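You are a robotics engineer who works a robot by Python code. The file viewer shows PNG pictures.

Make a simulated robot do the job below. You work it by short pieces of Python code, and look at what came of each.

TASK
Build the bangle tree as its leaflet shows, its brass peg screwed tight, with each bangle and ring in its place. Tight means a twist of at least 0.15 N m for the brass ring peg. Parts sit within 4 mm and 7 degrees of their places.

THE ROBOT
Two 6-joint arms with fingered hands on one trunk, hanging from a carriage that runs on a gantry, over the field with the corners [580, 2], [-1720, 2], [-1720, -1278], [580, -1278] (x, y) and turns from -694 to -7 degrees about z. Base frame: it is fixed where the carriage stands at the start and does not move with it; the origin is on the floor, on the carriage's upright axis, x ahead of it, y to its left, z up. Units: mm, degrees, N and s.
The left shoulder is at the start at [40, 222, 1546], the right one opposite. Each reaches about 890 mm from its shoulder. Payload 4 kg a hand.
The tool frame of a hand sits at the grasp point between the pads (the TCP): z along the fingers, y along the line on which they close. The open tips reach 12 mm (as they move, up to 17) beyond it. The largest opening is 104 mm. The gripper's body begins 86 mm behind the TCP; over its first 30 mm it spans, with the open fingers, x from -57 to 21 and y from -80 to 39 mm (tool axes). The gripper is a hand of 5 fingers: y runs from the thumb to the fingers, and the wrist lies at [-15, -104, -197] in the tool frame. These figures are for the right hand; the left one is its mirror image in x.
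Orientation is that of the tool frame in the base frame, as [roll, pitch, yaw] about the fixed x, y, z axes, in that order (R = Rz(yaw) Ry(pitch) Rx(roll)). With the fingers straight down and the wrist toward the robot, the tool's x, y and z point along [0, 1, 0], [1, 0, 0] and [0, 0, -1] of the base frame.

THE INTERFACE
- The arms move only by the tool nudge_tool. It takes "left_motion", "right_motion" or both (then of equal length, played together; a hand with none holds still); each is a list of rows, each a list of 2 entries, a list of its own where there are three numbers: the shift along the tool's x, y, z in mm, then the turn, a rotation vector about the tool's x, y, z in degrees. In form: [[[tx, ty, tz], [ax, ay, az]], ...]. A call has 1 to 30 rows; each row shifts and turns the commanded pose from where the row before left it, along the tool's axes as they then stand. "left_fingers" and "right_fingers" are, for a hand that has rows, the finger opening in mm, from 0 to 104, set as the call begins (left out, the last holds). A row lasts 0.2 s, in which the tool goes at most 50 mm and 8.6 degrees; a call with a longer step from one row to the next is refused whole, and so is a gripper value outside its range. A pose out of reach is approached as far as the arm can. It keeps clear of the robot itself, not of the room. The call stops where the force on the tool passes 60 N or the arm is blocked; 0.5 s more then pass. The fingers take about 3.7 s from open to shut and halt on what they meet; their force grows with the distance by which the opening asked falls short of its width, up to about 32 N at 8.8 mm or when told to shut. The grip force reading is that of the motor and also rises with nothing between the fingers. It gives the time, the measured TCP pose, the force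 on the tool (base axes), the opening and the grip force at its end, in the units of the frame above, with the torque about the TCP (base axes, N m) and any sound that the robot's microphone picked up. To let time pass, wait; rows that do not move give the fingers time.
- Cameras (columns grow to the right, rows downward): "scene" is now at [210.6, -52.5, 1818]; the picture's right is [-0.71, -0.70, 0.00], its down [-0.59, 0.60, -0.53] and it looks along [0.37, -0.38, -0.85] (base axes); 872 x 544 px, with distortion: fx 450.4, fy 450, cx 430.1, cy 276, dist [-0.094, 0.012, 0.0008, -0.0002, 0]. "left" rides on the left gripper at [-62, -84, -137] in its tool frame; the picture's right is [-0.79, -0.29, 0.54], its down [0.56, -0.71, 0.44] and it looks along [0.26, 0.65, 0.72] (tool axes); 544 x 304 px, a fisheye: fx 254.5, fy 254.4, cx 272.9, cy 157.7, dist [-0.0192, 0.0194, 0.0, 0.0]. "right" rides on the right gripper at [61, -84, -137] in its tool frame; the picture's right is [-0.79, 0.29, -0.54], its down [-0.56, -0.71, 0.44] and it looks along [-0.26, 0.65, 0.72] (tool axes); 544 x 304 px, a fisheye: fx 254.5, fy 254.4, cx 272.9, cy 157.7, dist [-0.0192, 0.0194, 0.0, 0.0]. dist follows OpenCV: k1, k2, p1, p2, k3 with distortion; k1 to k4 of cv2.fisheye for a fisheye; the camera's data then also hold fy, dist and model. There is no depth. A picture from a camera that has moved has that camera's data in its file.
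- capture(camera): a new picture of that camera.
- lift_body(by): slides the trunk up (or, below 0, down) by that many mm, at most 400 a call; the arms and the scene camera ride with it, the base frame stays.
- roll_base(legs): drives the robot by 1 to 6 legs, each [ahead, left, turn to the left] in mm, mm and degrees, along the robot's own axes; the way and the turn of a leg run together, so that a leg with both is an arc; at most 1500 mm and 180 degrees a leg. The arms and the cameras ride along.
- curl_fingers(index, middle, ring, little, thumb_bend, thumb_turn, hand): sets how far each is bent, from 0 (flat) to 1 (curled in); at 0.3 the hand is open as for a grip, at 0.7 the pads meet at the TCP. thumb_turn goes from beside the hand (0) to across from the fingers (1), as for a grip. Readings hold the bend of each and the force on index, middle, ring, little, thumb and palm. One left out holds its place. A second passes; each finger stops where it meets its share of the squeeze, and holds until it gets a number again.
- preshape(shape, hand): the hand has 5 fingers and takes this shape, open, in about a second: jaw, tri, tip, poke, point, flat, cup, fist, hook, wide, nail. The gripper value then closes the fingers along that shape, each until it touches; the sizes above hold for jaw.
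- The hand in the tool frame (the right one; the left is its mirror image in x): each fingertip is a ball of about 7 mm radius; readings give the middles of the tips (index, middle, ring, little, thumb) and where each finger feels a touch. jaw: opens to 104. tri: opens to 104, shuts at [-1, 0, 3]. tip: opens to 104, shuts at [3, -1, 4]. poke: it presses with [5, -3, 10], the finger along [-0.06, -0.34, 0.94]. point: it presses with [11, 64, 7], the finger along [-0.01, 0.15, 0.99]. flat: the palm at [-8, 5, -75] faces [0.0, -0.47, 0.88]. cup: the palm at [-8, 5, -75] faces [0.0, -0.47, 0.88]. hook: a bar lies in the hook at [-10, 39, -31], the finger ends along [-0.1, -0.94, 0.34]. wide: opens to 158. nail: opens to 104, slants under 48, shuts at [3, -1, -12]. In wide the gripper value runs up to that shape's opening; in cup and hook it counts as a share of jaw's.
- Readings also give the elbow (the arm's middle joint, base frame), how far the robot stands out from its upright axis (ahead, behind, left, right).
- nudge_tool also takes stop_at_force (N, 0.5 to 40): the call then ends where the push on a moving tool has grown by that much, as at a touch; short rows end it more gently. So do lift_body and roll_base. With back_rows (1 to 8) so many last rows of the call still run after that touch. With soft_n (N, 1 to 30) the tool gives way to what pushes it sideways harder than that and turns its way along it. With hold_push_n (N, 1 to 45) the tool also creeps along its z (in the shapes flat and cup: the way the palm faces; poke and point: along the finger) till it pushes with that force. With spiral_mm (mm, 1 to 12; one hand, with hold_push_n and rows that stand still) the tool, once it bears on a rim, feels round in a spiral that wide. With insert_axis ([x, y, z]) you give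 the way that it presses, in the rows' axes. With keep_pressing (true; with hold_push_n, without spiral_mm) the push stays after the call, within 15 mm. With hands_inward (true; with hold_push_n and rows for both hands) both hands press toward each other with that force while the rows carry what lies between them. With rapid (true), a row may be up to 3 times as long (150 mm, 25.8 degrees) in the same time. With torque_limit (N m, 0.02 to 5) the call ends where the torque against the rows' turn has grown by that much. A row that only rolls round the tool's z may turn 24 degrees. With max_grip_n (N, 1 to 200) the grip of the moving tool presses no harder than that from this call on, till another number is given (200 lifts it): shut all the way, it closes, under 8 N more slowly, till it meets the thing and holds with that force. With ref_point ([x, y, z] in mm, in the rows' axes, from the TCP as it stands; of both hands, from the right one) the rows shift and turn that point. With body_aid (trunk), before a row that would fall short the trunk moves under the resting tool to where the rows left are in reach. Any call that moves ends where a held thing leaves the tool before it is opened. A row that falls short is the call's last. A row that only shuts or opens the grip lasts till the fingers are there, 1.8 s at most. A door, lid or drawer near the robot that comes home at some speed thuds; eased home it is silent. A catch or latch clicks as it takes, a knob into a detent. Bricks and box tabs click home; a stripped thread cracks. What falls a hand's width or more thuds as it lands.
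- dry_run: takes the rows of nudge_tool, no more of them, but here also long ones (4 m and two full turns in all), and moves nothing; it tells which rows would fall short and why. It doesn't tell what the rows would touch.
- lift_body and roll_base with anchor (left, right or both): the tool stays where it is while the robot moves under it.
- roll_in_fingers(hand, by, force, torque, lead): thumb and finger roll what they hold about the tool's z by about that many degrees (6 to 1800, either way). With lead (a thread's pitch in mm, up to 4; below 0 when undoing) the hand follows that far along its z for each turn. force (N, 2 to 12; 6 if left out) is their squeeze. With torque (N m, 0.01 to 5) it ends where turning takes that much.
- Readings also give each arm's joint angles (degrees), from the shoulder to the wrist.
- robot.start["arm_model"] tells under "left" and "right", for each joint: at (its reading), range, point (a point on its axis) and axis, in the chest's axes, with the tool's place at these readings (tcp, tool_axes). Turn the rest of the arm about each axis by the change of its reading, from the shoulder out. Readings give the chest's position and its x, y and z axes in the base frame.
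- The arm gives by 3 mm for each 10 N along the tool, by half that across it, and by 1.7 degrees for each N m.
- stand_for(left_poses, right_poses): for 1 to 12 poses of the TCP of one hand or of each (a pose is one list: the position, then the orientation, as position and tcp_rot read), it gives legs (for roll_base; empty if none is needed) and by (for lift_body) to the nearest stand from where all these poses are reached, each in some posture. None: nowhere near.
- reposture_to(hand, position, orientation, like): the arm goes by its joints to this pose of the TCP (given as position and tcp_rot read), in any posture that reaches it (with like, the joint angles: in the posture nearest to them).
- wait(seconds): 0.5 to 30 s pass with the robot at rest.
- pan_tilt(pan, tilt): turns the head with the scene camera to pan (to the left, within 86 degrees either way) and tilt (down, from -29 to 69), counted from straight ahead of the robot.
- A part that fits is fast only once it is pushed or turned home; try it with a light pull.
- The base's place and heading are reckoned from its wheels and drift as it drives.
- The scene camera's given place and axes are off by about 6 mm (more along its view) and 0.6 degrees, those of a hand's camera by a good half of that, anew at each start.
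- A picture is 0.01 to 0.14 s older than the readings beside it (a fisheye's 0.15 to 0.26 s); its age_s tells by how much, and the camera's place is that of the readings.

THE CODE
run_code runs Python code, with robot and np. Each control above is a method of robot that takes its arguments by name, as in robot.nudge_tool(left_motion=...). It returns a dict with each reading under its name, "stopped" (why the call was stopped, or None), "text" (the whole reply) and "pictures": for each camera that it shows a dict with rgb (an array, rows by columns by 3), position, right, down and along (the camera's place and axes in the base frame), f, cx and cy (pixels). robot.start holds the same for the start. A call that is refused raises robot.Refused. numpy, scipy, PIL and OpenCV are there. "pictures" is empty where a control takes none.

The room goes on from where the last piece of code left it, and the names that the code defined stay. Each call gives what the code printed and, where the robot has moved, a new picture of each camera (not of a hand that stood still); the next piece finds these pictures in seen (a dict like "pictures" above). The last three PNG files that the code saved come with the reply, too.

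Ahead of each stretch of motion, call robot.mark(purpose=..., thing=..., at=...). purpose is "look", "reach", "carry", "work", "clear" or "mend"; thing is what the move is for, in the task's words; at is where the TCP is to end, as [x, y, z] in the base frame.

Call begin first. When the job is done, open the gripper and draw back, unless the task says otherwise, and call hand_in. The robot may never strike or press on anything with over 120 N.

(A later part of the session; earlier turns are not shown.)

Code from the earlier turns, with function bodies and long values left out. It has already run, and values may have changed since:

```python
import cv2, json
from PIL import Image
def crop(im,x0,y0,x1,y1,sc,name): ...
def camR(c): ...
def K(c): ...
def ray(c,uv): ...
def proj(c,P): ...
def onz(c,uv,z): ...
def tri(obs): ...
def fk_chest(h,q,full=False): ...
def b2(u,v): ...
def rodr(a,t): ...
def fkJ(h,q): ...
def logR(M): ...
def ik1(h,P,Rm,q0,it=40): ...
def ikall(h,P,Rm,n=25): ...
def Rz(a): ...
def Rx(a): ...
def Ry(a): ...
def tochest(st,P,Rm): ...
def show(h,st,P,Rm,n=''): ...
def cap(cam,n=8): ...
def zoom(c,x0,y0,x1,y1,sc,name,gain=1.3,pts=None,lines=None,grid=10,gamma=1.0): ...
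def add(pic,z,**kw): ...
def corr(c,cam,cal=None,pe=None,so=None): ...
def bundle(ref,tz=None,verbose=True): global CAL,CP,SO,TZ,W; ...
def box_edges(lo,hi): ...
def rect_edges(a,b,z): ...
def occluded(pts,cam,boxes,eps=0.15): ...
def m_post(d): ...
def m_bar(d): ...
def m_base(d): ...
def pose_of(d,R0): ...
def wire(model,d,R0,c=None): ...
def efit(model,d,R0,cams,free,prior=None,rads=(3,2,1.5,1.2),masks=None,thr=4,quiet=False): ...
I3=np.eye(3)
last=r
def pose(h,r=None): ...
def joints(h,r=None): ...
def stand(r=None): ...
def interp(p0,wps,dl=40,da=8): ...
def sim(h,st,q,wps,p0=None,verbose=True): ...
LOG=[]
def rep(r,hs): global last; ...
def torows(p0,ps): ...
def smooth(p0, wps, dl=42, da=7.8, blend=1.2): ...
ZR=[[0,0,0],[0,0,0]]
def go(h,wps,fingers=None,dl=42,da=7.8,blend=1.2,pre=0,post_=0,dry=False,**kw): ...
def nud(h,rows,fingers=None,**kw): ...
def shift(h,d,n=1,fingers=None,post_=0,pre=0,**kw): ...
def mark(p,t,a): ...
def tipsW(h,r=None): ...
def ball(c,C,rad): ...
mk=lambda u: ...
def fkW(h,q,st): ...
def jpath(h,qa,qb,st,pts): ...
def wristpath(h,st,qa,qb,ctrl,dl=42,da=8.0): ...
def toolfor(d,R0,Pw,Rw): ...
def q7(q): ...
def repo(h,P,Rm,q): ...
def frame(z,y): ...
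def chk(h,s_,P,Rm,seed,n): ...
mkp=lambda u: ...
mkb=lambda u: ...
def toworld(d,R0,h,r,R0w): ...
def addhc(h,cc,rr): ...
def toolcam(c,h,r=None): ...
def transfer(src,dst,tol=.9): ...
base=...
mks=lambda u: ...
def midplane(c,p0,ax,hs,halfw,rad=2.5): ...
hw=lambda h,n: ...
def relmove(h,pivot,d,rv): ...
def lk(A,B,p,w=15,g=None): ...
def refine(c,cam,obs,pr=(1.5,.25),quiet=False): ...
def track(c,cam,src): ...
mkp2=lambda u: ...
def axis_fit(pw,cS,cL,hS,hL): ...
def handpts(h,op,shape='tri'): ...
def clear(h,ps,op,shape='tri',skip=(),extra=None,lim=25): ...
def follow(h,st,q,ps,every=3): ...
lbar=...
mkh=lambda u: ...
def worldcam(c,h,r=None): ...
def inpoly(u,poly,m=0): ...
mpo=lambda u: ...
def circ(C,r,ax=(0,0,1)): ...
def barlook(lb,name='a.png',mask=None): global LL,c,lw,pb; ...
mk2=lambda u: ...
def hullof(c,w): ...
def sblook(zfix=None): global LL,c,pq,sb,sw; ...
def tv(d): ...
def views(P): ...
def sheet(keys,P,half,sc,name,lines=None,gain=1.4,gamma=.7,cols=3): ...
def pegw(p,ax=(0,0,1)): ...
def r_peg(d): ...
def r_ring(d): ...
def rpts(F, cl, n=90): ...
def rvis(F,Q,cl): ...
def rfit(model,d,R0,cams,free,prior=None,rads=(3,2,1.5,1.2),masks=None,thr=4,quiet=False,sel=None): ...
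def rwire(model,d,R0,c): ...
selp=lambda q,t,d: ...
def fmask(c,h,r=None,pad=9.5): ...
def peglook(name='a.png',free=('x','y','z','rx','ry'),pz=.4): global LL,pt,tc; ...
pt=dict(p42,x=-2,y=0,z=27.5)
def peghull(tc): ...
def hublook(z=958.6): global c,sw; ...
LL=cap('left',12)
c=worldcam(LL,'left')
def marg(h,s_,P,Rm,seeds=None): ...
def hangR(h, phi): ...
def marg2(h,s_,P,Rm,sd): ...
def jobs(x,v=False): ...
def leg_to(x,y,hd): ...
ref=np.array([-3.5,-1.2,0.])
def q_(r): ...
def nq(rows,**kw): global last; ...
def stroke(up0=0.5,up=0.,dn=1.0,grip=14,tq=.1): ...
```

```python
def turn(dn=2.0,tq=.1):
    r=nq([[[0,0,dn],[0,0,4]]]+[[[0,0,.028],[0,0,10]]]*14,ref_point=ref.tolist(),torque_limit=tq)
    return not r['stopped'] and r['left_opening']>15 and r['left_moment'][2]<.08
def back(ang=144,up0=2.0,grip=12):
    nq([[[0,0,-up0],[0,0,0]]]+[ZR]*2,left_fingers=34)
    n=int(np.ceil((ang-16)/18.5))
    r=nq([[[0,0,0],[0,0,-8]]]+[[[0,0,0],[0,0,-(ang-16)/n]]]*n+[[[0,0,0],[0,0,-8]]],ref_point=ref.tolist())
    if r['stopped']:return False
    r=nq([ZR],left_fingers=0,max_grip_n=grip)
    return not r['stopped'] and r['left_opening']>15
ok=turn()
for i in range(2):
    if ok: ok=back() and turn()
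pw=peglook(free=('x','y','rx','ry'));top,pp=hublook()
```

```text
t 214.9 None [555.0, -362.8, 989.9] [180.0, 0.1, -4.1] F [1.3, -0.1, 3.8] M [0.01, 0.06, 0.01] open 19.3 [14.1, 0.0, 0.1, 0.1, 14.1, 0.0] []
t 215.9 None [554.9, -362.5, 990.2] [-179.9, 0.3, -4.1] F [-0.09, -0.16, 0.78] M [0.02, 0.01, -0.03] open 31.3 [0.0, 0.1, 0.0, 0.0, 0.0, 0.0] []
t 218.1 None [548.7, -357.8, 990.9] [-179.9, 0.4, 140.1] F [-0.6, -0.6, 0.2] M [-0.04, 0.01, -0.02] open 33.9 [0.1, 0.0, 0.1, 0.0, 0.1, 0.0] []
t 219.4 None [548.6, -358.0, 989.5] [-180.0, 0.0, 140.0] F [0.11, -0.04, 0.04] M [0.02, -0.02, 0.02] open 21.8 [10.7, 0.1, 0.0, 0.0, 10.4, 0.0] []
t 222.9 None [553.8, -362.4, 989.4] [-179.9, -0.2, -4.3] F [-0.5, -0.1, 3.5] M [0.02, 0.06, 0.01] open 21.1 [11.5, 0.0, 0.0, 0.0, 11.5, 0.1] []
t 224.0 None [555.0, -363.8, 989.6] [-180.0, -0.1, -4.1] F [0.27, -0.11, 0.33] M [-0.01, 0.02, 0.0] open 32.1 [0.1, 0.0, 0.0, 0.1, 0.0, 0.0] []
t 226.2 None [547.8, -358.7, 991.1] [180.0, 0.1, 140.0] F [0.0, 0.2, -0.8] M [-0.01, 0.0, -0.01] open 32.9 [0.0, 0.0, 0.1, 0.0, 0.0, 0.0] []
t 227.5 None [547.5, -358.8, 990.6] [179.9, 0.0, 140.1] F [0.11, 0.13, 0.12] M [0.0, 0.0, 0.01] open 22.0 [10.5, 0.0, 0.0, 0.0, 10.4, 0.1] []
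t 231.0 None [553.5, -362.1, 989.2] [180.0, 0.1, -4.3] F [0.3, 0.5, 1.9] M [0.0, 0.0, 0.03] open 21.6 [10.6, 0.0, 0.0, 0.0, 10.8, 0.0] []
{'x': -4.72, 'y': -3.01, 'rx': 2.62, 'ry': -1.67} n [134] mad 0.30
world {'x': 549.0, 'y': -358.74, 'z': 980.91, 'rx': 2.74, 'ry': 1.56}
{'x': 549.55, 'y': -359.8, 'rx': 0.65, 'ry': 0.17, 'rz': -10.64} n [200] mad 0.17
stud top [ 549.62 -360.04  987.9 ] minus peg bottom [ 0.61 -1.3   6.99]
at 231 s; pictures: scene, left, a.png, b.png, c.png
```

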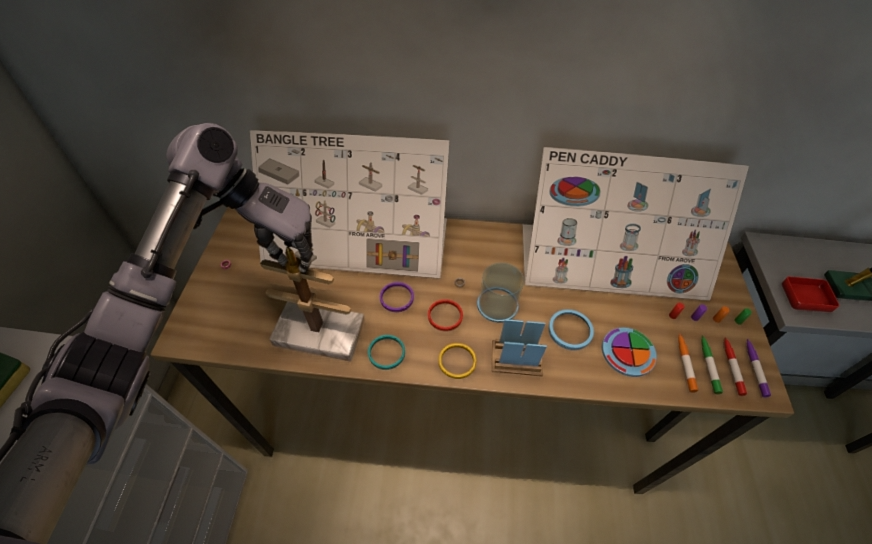

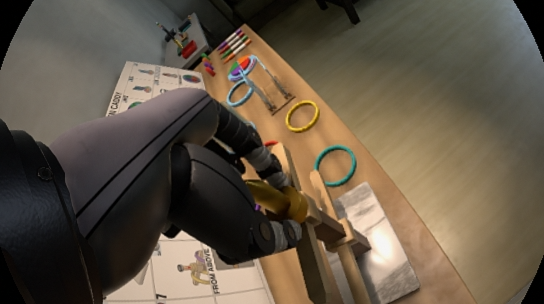

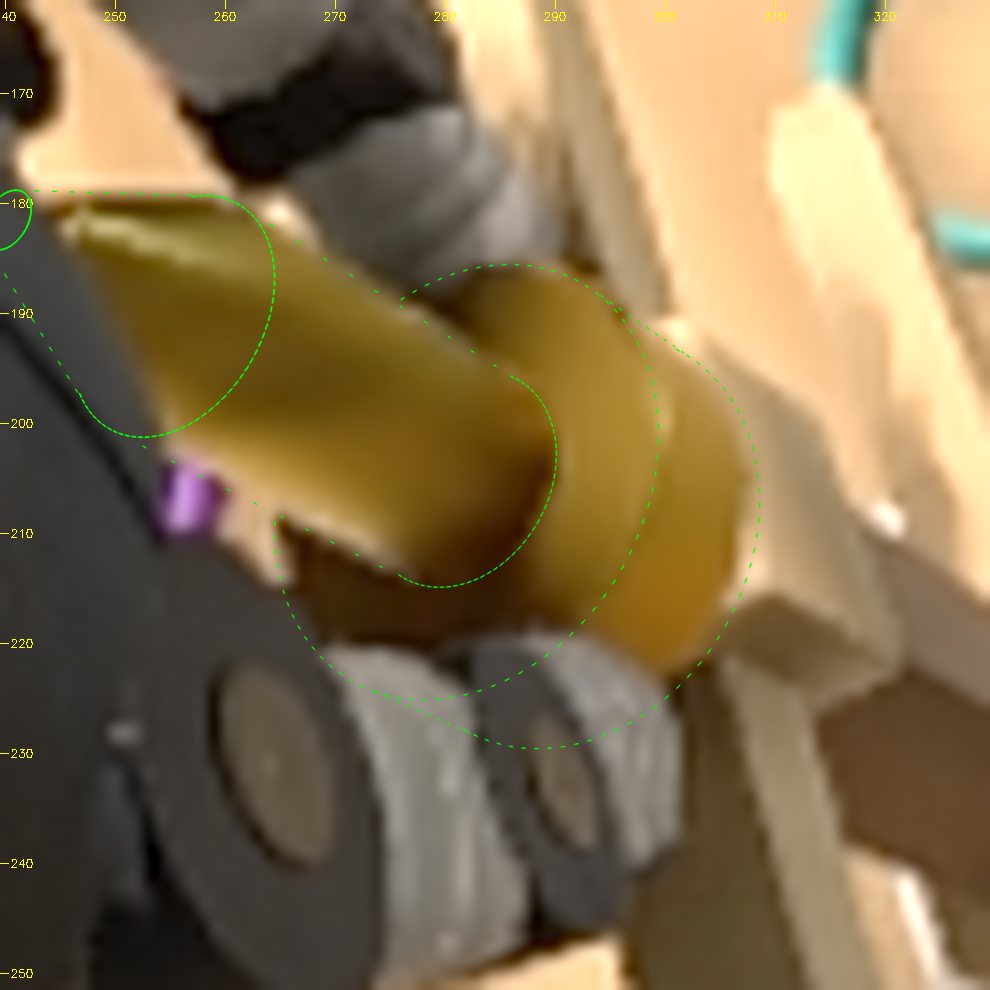

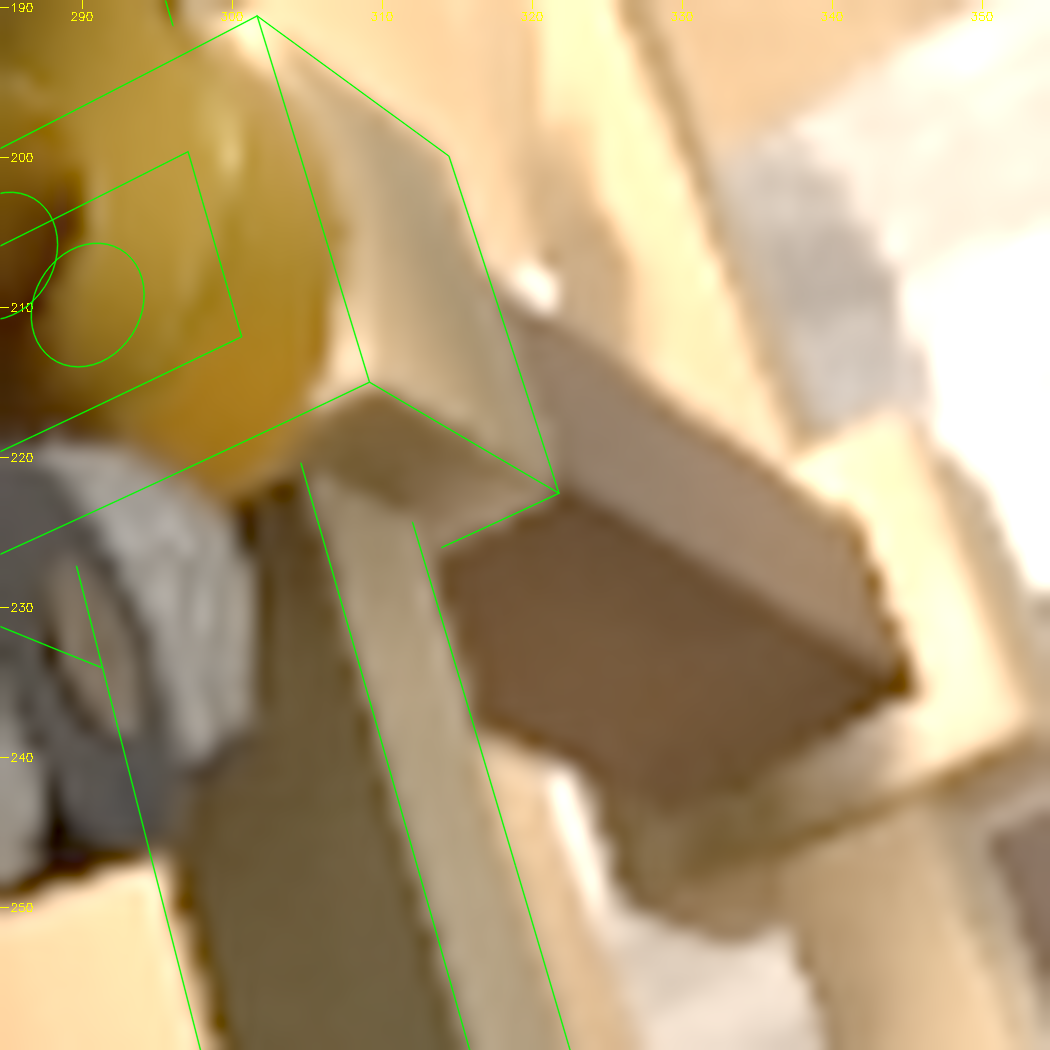

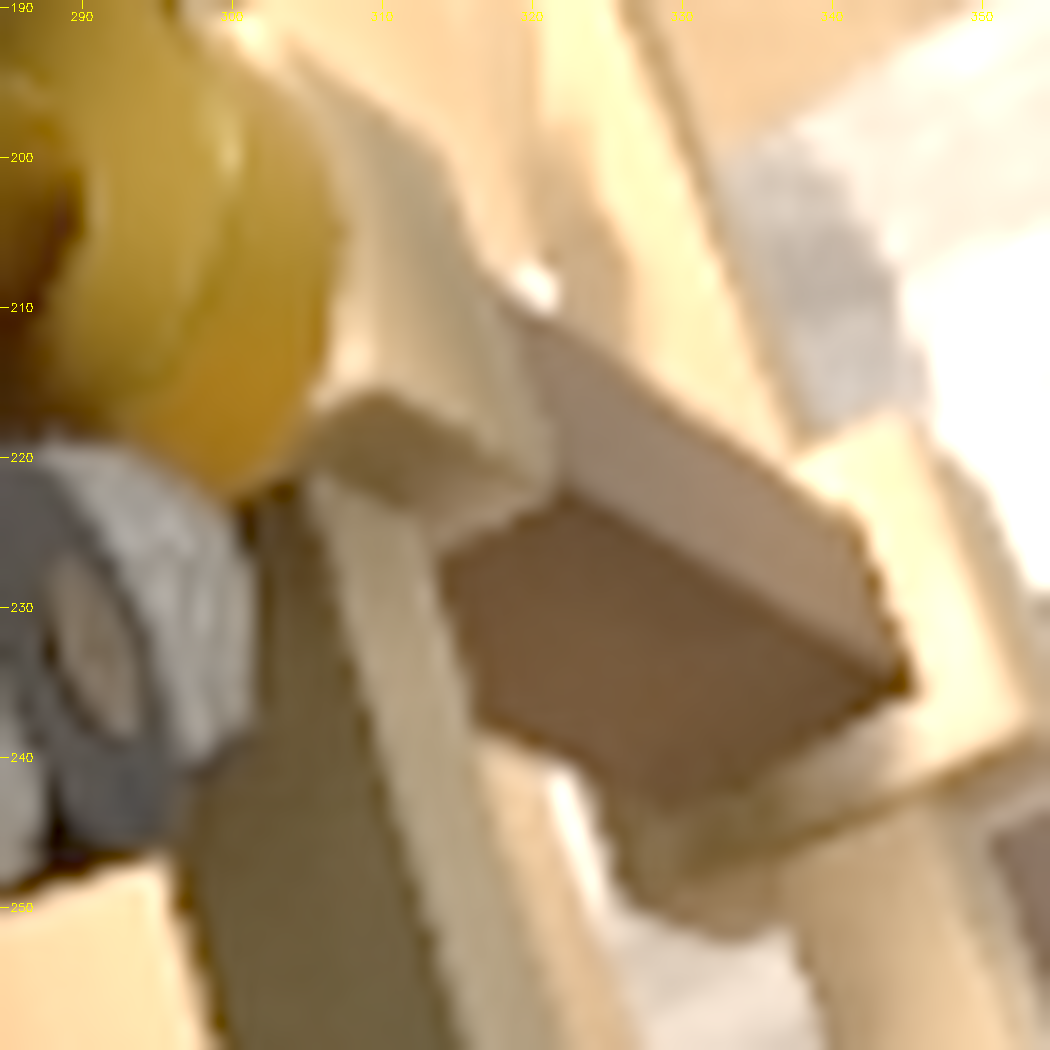

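```python
S49=cap('scene',20)
ok=back(up0=1.0,grip=18)
if ok: r=nq([[[0,0,1.2],[0,0,4]]]+[[[0,0,.015],[0,0,5]]]*28,ref_point=ref.tolist(),torque_limit=0.19)
print(r['text'])
```

```text
t 232.9 None [553.5, -361.8, 990.3] [-179.9, 0.1, -4.1] F [0.0, -0.34, 0.16] M [0.01, 0.0, 0.01] open 34.6 [0.1, 0.1, 0.0, 0.0, 0.0, 0.0] []
t 235.2 None [548.3, -357.3, 990.4] [-179.9, 0.3, 140.2] F [0.5, 0.9, 0.1] M [0.01, 0.01, 0.03] open 32.0 [0.0, 0.0, 0.1, 0.0, 0.0, 0.0] []
t 236.5 None [548.0, -359.6, 988.3] [-179.8, 0.1, 140.0] F [0.17, 0.1, 0.16] M [0.01, 0.0, 0.02] open 21.7 [16.1, 0.1, 0.0, 0.1, 15.8, 0.1] []
t 243.7 stopped in row 28 (left hand): the torque grew by the amount asked; the commanded pose is now the measured one [553.5, -361.6, 988.1] [179.9, 0.1, 8.2] F [-0.3, 1.0, 0.2] M [0.0, -0.01, 0.17] open 21.3 [15.1, 0.0, 0.0, 0.0, 16.0, 0.1] []
time_s: 243.7
left_position: [553.5, -361.6, 988.1]
left_tcp_rot: [179.9, 0.1, 8.2]
left_ft_force: [-0.3, 1.0, 0.2]
left_moment: [0.0, -0.01, 0.17]
left_opening: 21.3
left_grasp_force: 18.1
left_shape: tip
left_bend: [0.63, 1.0, 1.0, 1.0, 0.62, 1.0]
left_finger forces: [15.1, 0.0, 0.0, 0.0, 16.0, 0.1]
left_fingertips: [[-6.9, 17.2, 3.8], [10.1, -2.6, -59.1], [26.4, -3.9, -65.8], [43.4, -7.4, -70.6], [0.0, -18.4, 3.2]]
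left_touch: [[-6.3, 12.9, 4.3], -, -, -, [-0.7, -12.5, 2.8]]
left_joint angles: [28.7, 47.7, 0.0, 83.6, 77.2, -93.2, -52.4]
left_elbow: [242.2, -214.7, 1107.9]
right_position: [-66.7, -1064.9, 816.7]
right_tcp_rot: [180.0, -0.1, 63.4]
right_ft_force: [-0.3, -0.6, -0.5]
right_moment: [-0.02, -0.01, 0.04]
right_opening: 103.7
right_grasp_force: 0.0
right_shape: jaw
right_bend: [0.3, 0.3, 0.3, 0.3, 0.3, 0.98]
right_finger forces: [0.1, 0.1, 0.0, 0.0, 0.1, 0.1]
right_fingertips: [[10.6, 58.0, 2.6], [-10.6, 59.6, 4.1], [-31.5, 58.7, -0.1], [-55.0, 54.6, -17.9], [-0.5, -58.9, 1.3]]
right_joint angles: [-55.9, 61.9, 0.0, 120.1, -5.3, -28.8, 66.5]
right_elbow: [-434.8, -998.4, 1180.7]
left joints allow a turn about the tool's z of: [30.0, -150.0]
trunk travel left (down, up): [-469.0, 331.0]
robot x, y, heading: [-127.1, -559.5, -27.1]
stands out: [586.0, 152.0, 628.0, 606.0]
chest position: [-129.7, -561.5, 1296.0]
chest axes: [[0.8937, -0.4486, -0.0001], [0.4486, 0.8937, 0.0001], [0.0, -0.0001, 1.0]]
head pan, tilt: [32.0, 52.1]
stopped in row 28 (left hand): the torque grew by the amount asked; the commanded pose is now the measured one
at 244 s; pictures: scene, left
```

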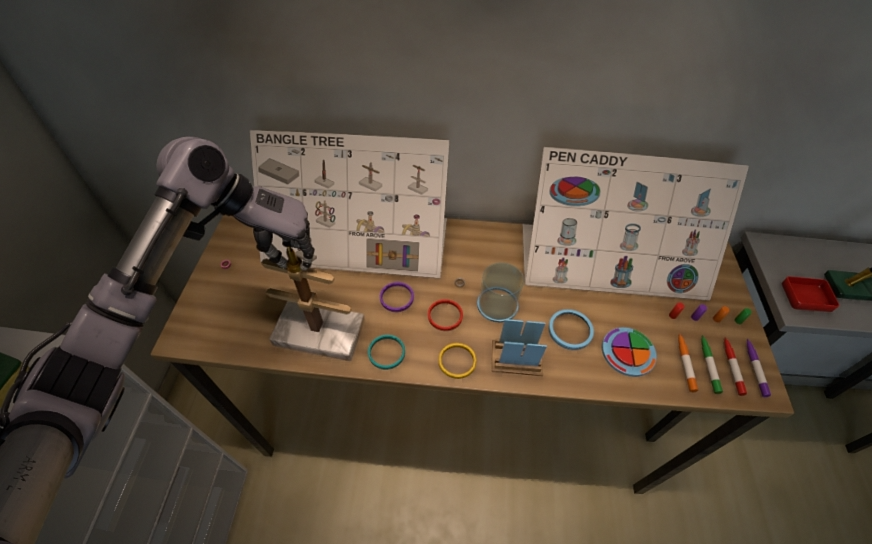

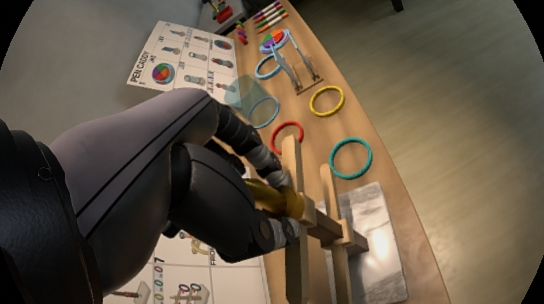

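```python
x=robot.capture(camera='left');print(x.keys())
def meanM(n=20):
    xs=[robot.capture(camera='left') for _ in range(n)]
    if 'left_moment' in xs[0]: M=np.array([x['left_moment'] for x in xs]);F=np.array([x['left_ft_force'] for x in xs]);print('M',M.mean(0).round(3).tolist(),M.std(0).round(3).tolist(),'F',F.mean(0))
meanM()
S50=cap('scene',20)
def diffim(a,b,box,sc,name):
    x0,y0,x1,y1=box;A=a['rgbf'][y0:y1,x0:x1];B=b['rgbf'][y0:y1,x0:x1];D=128+3*(B*A.mean()/B.mean()-A)
    Image.fromarray(np.clip(cv2.resize(np.hstack([B*1.4,D]),None,fx=sc,fy=sc,interpolation=cv2.INTER_CUBIC),0,255).astype(np.uint8)).save(name)
diffim(S49,S50,(250,220,380,370),6,'d.png')
pt.update(x=-3.4,y=0,z=8.0,rx=0,ry=0);pw=peglook(free=('x','y'));top,pp=hublook();diffim(S49,S50,(250,220,380,370),6,'d.png')
```

```text
dict_keys(['stopped', 'text', 'taken', 'pictures'])
{'x': -2.49, 'y': 0.17} n [137] mad 0.32
world {'x': 551.05, 'y': -362.14, 'z': 980.1, 'rx': -0.11, 'ry': 0.08}
{'x': 551.01, 'y': -361.51, 'rx': 0.79, 'ry': 0.08, 'rz': -10.86} n [184] mad 0.19
stud top [ 551.04 -361.81  987.9 ] minus peg bottom [-0.01  0.33  7.79]
at 244 s; pictures: b.png, c.png, d.png
```

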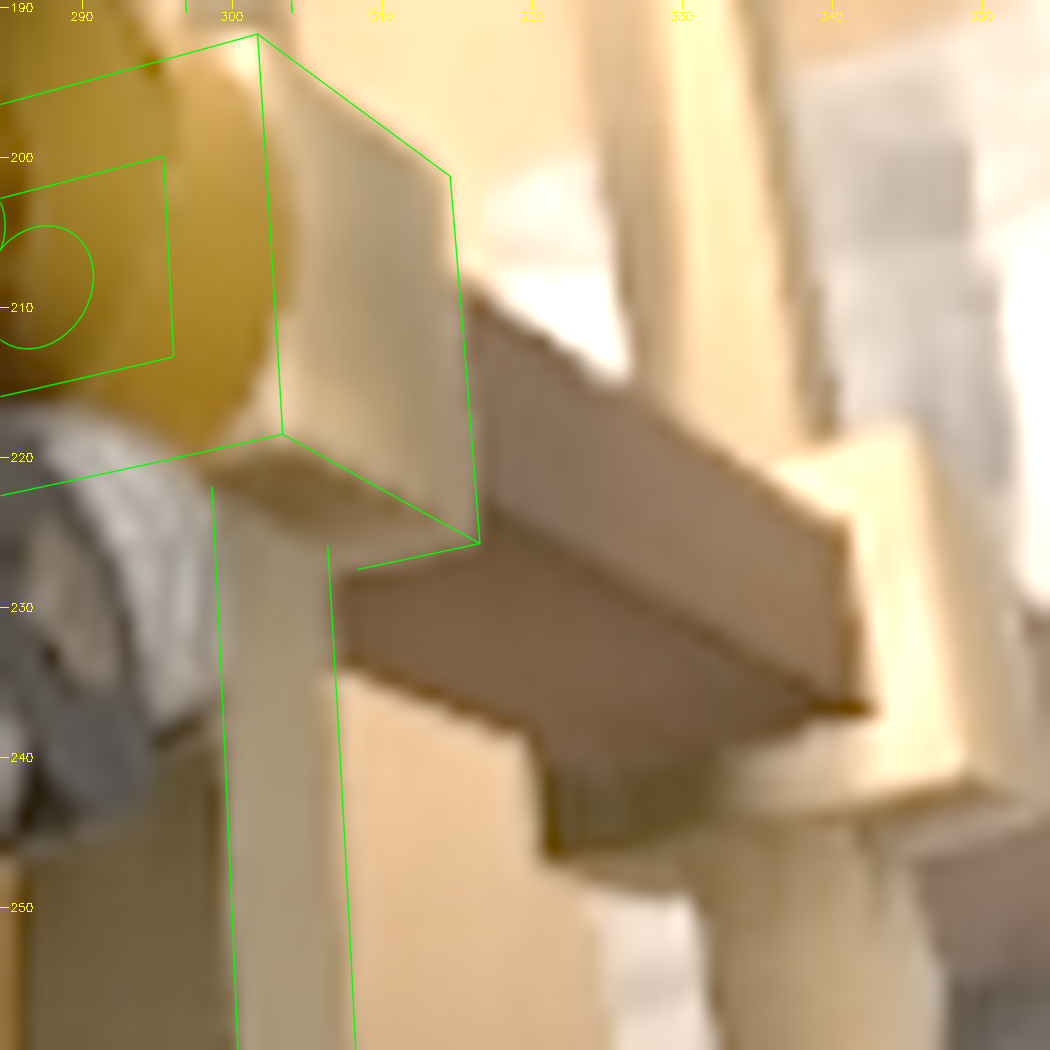

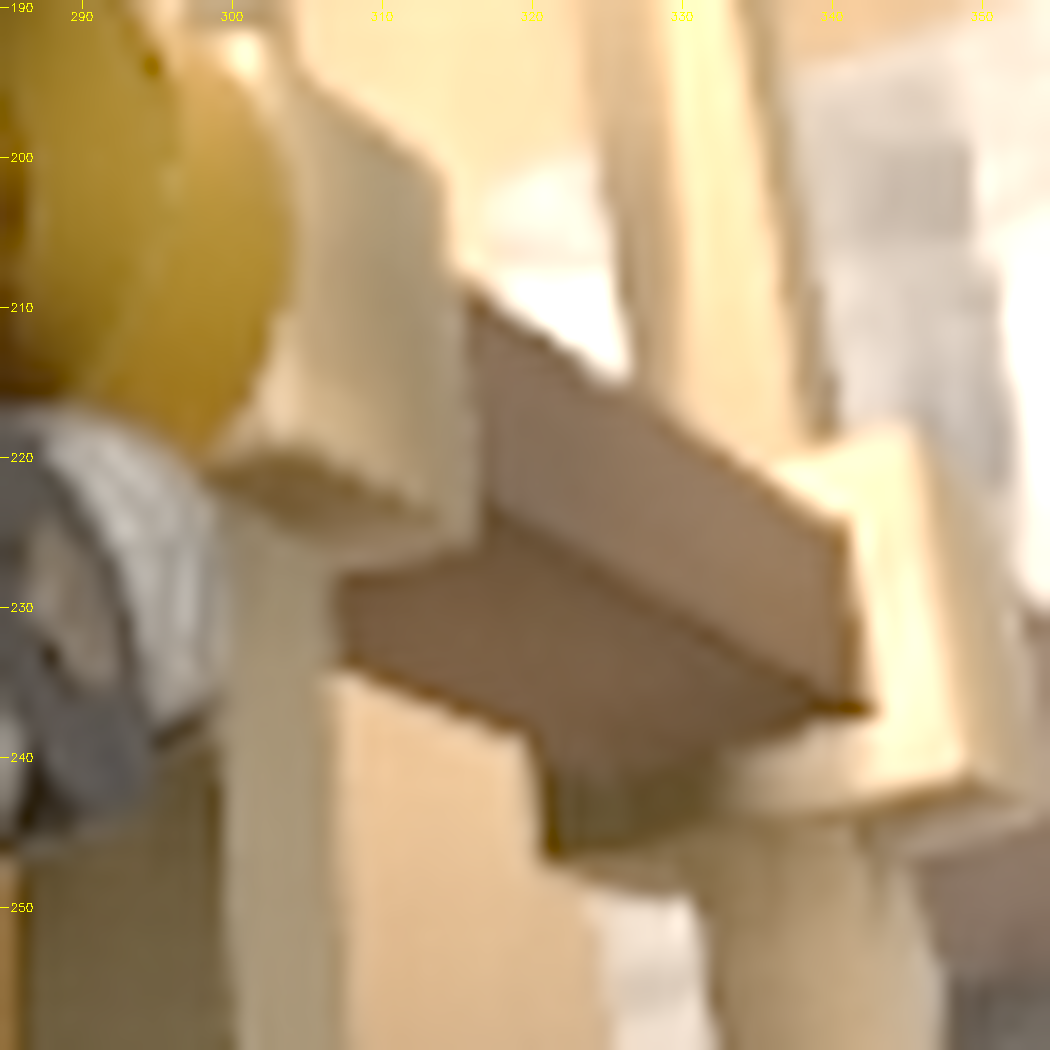

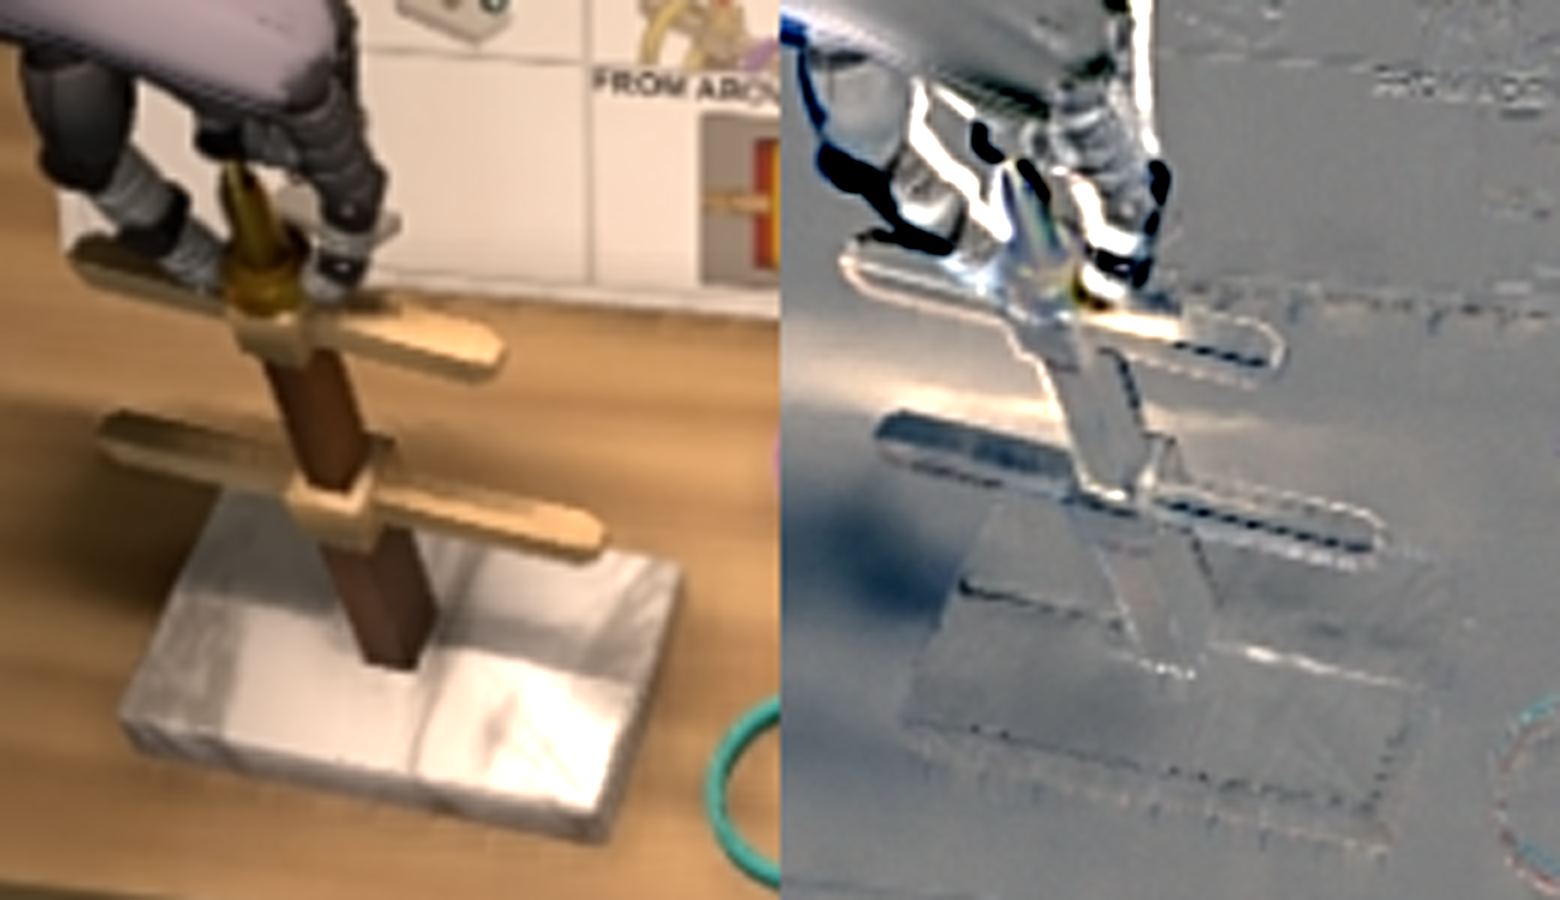

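```python
r=nq([[[0,0,0],[0,0,1.5]]]*2+[ZR],ref_point=ref.tolist(),torque_limit=0.1)
if r['left_moment'][2]<0.215 and not r['stopped']:
    r=nq([[[0,0,0],[0,0,1.5]]]*2+[ZR],ref_point=ref.tolist(),torque_limit=0.1)
last=robot.wait(seconds=0.5);q_(last)
S51=cap('scene',20);diffim(S49,S51,(250,220,380,370),6,'d.png')
```

```text
t 244.7 None [554.0, -361.1, 988.1] [179.7, 0.0, 5.4] F [-0.1, 0.8, 0.3] M [-0.04, -0.01, 0.25] open 21.3 [15.3, 0.1, 0.0, 0.0, 15.8, 0.0] []
t 245.2 None [555.2, -360.7, 987.8] [179.7, 0.0, 5.5] F [0.25, 0.21, -0.36] M [0.0, 0.01, 0.23] open 21.3 [15.7, 0.0, 0.0, 0.0, 16.3, 0.1] []
at 245 s; pictures: scene, d.png
```

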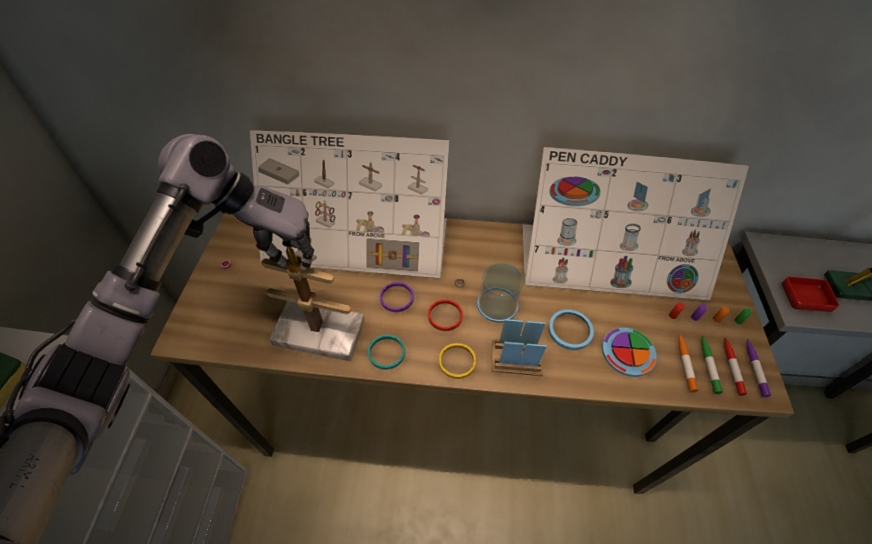

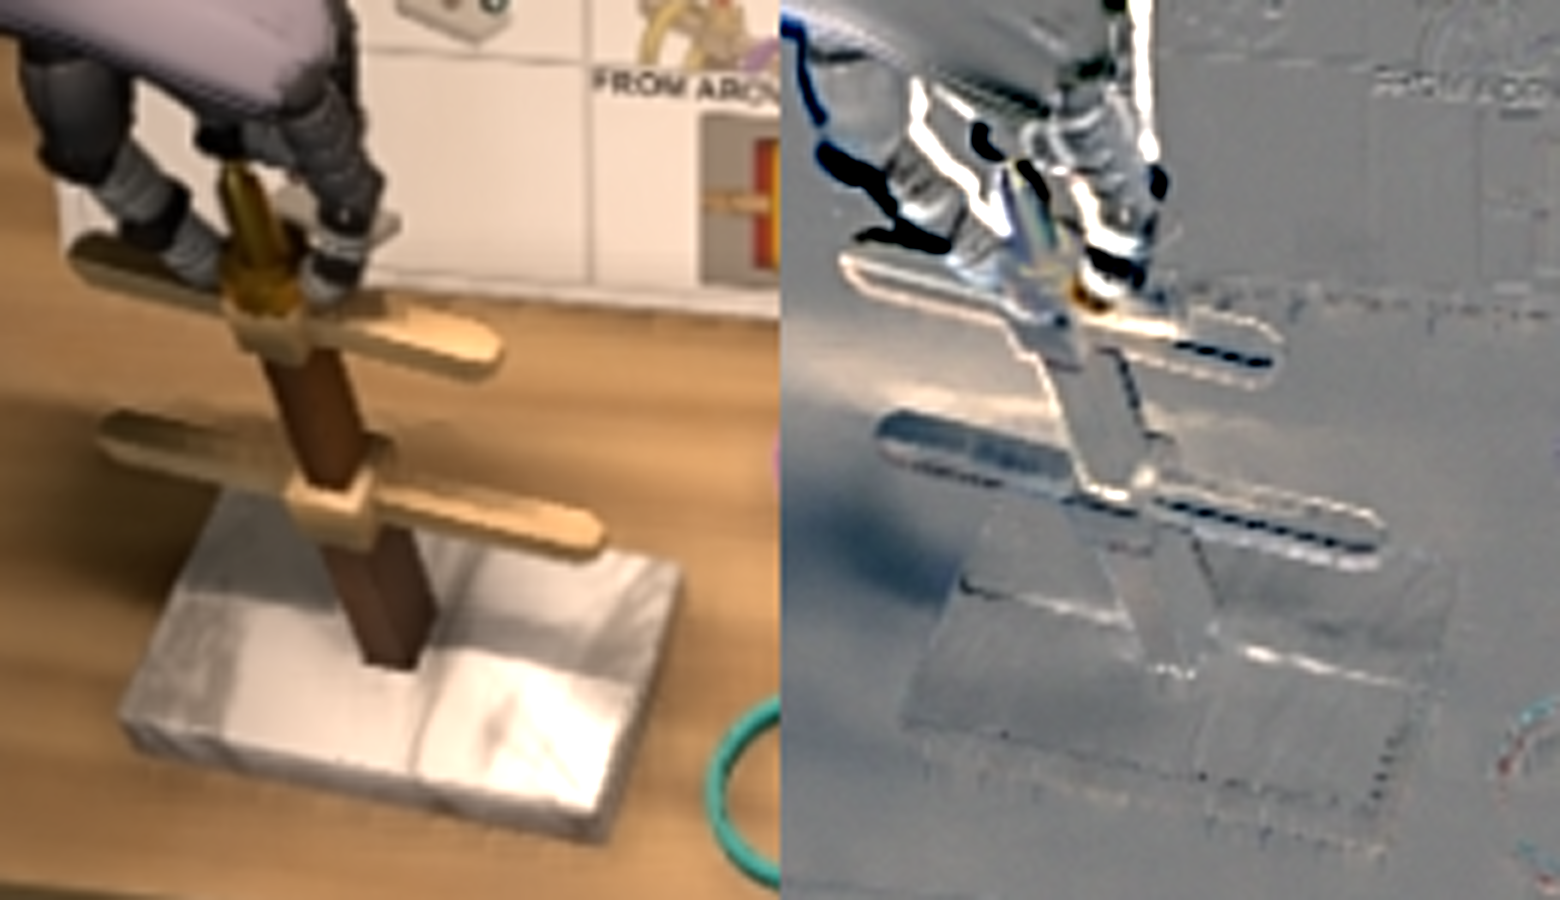

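```python
r=nq([[[0,0,0],[0,0,-2]]]*3+[ZR]*2,ref_point=ref.tolist())
pw=peglook(free=('x','y'));sw['rz']=-9;top,pp=hublook()
print(base,lbar)
bs=efit(m_base,base,I3,[c],['x','y','rz'],rads=(3,2,1.5,1.2),masks=[lambda u:u[:,0]>345])
lb=efit(m_bar,dict(lbar,x=550.6,y=-361,z=867.3,rx=0,ry=0,rz=-8),I3,[c],['x','y','rz'],rads=(3,2,1.5,1.2),masks=[lambda u:u[:,0]>318])
zoom(c,270,120,430,304,7,'b.png',gain=1.4,gamma=.7,lines=wire(m_bar,sw,I3,c)+wire(m_bar,lb,I3,c)+wire(m_base,bs,I3,c))
```

```text
t 246.7 None [554.8, -361.0, 987.7] [179.7, 0.1, 11.3] F [-0.49, 0.63, -0.14] M [-0.01, 0.01, 0.14] open 21.3 [15.1, 0.8, 0.1, 0.0, 15.8, 0.0] []
{'x': -1.62, 'y': 0.47} n [134] mad 0.25
world {'x': 553.3, 'y': -361.82, 'z': 979.71, 'rx': -0.31, 'ry': 0.04}
{'x': 552.82, 'y': -361.05, 'rx': 0.1, 'ry': 0.6, 'rz': -10.58} n [200] mad 0.18
stud top [ 553.05 -361.08  987.9 ] minus peg bottom [-0.25  0.74  8.19]
{'x': np.float64(550.5990414733632), 'y': np.float64(-360.7747168703671), 'z': np.float64(788.0455641224039), 'rx': 0, 'ry': 0, 'rz': np.float64(-6.069044761649148), 'a': np.float64(98.13649203498481), 'b': np.float64(168.55416971218432), 'ha': np.float64(25.578119814793986), 'hb': np.float64(18.48729261652605)} {'x': np.float64(578.1962310068952), 'y': np.float64(-155.96521908434607), 'z': np.float64(761.2023109054822), 'rx': 0, 'ry': 0, 'rz': np.float64(91.61167179443157), 'a': np.float64(29.939943814550826), 'b': np.float64(24.282408886348648), 'h': np.float64(21.282007847640376), 'ha': np.float64(20.027857201370182), 'hb': np.float64(13.98056109211743), 'w': np.float64(12.169055180822637), 'l': 76, 'z0': np.float64(5.153766025619615), 'z1': np.float64(16.862228733491452)}
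{'x': 551.54, 'y': -360.55, 'rz': -5.92} n [130] mad 0.07
{'x': 552.55, 'y': -361.52, 'rz': -8.28} n [294] mad 0.18
at 247 s; pictures: scene, left, a.png, c.png, b.png
```

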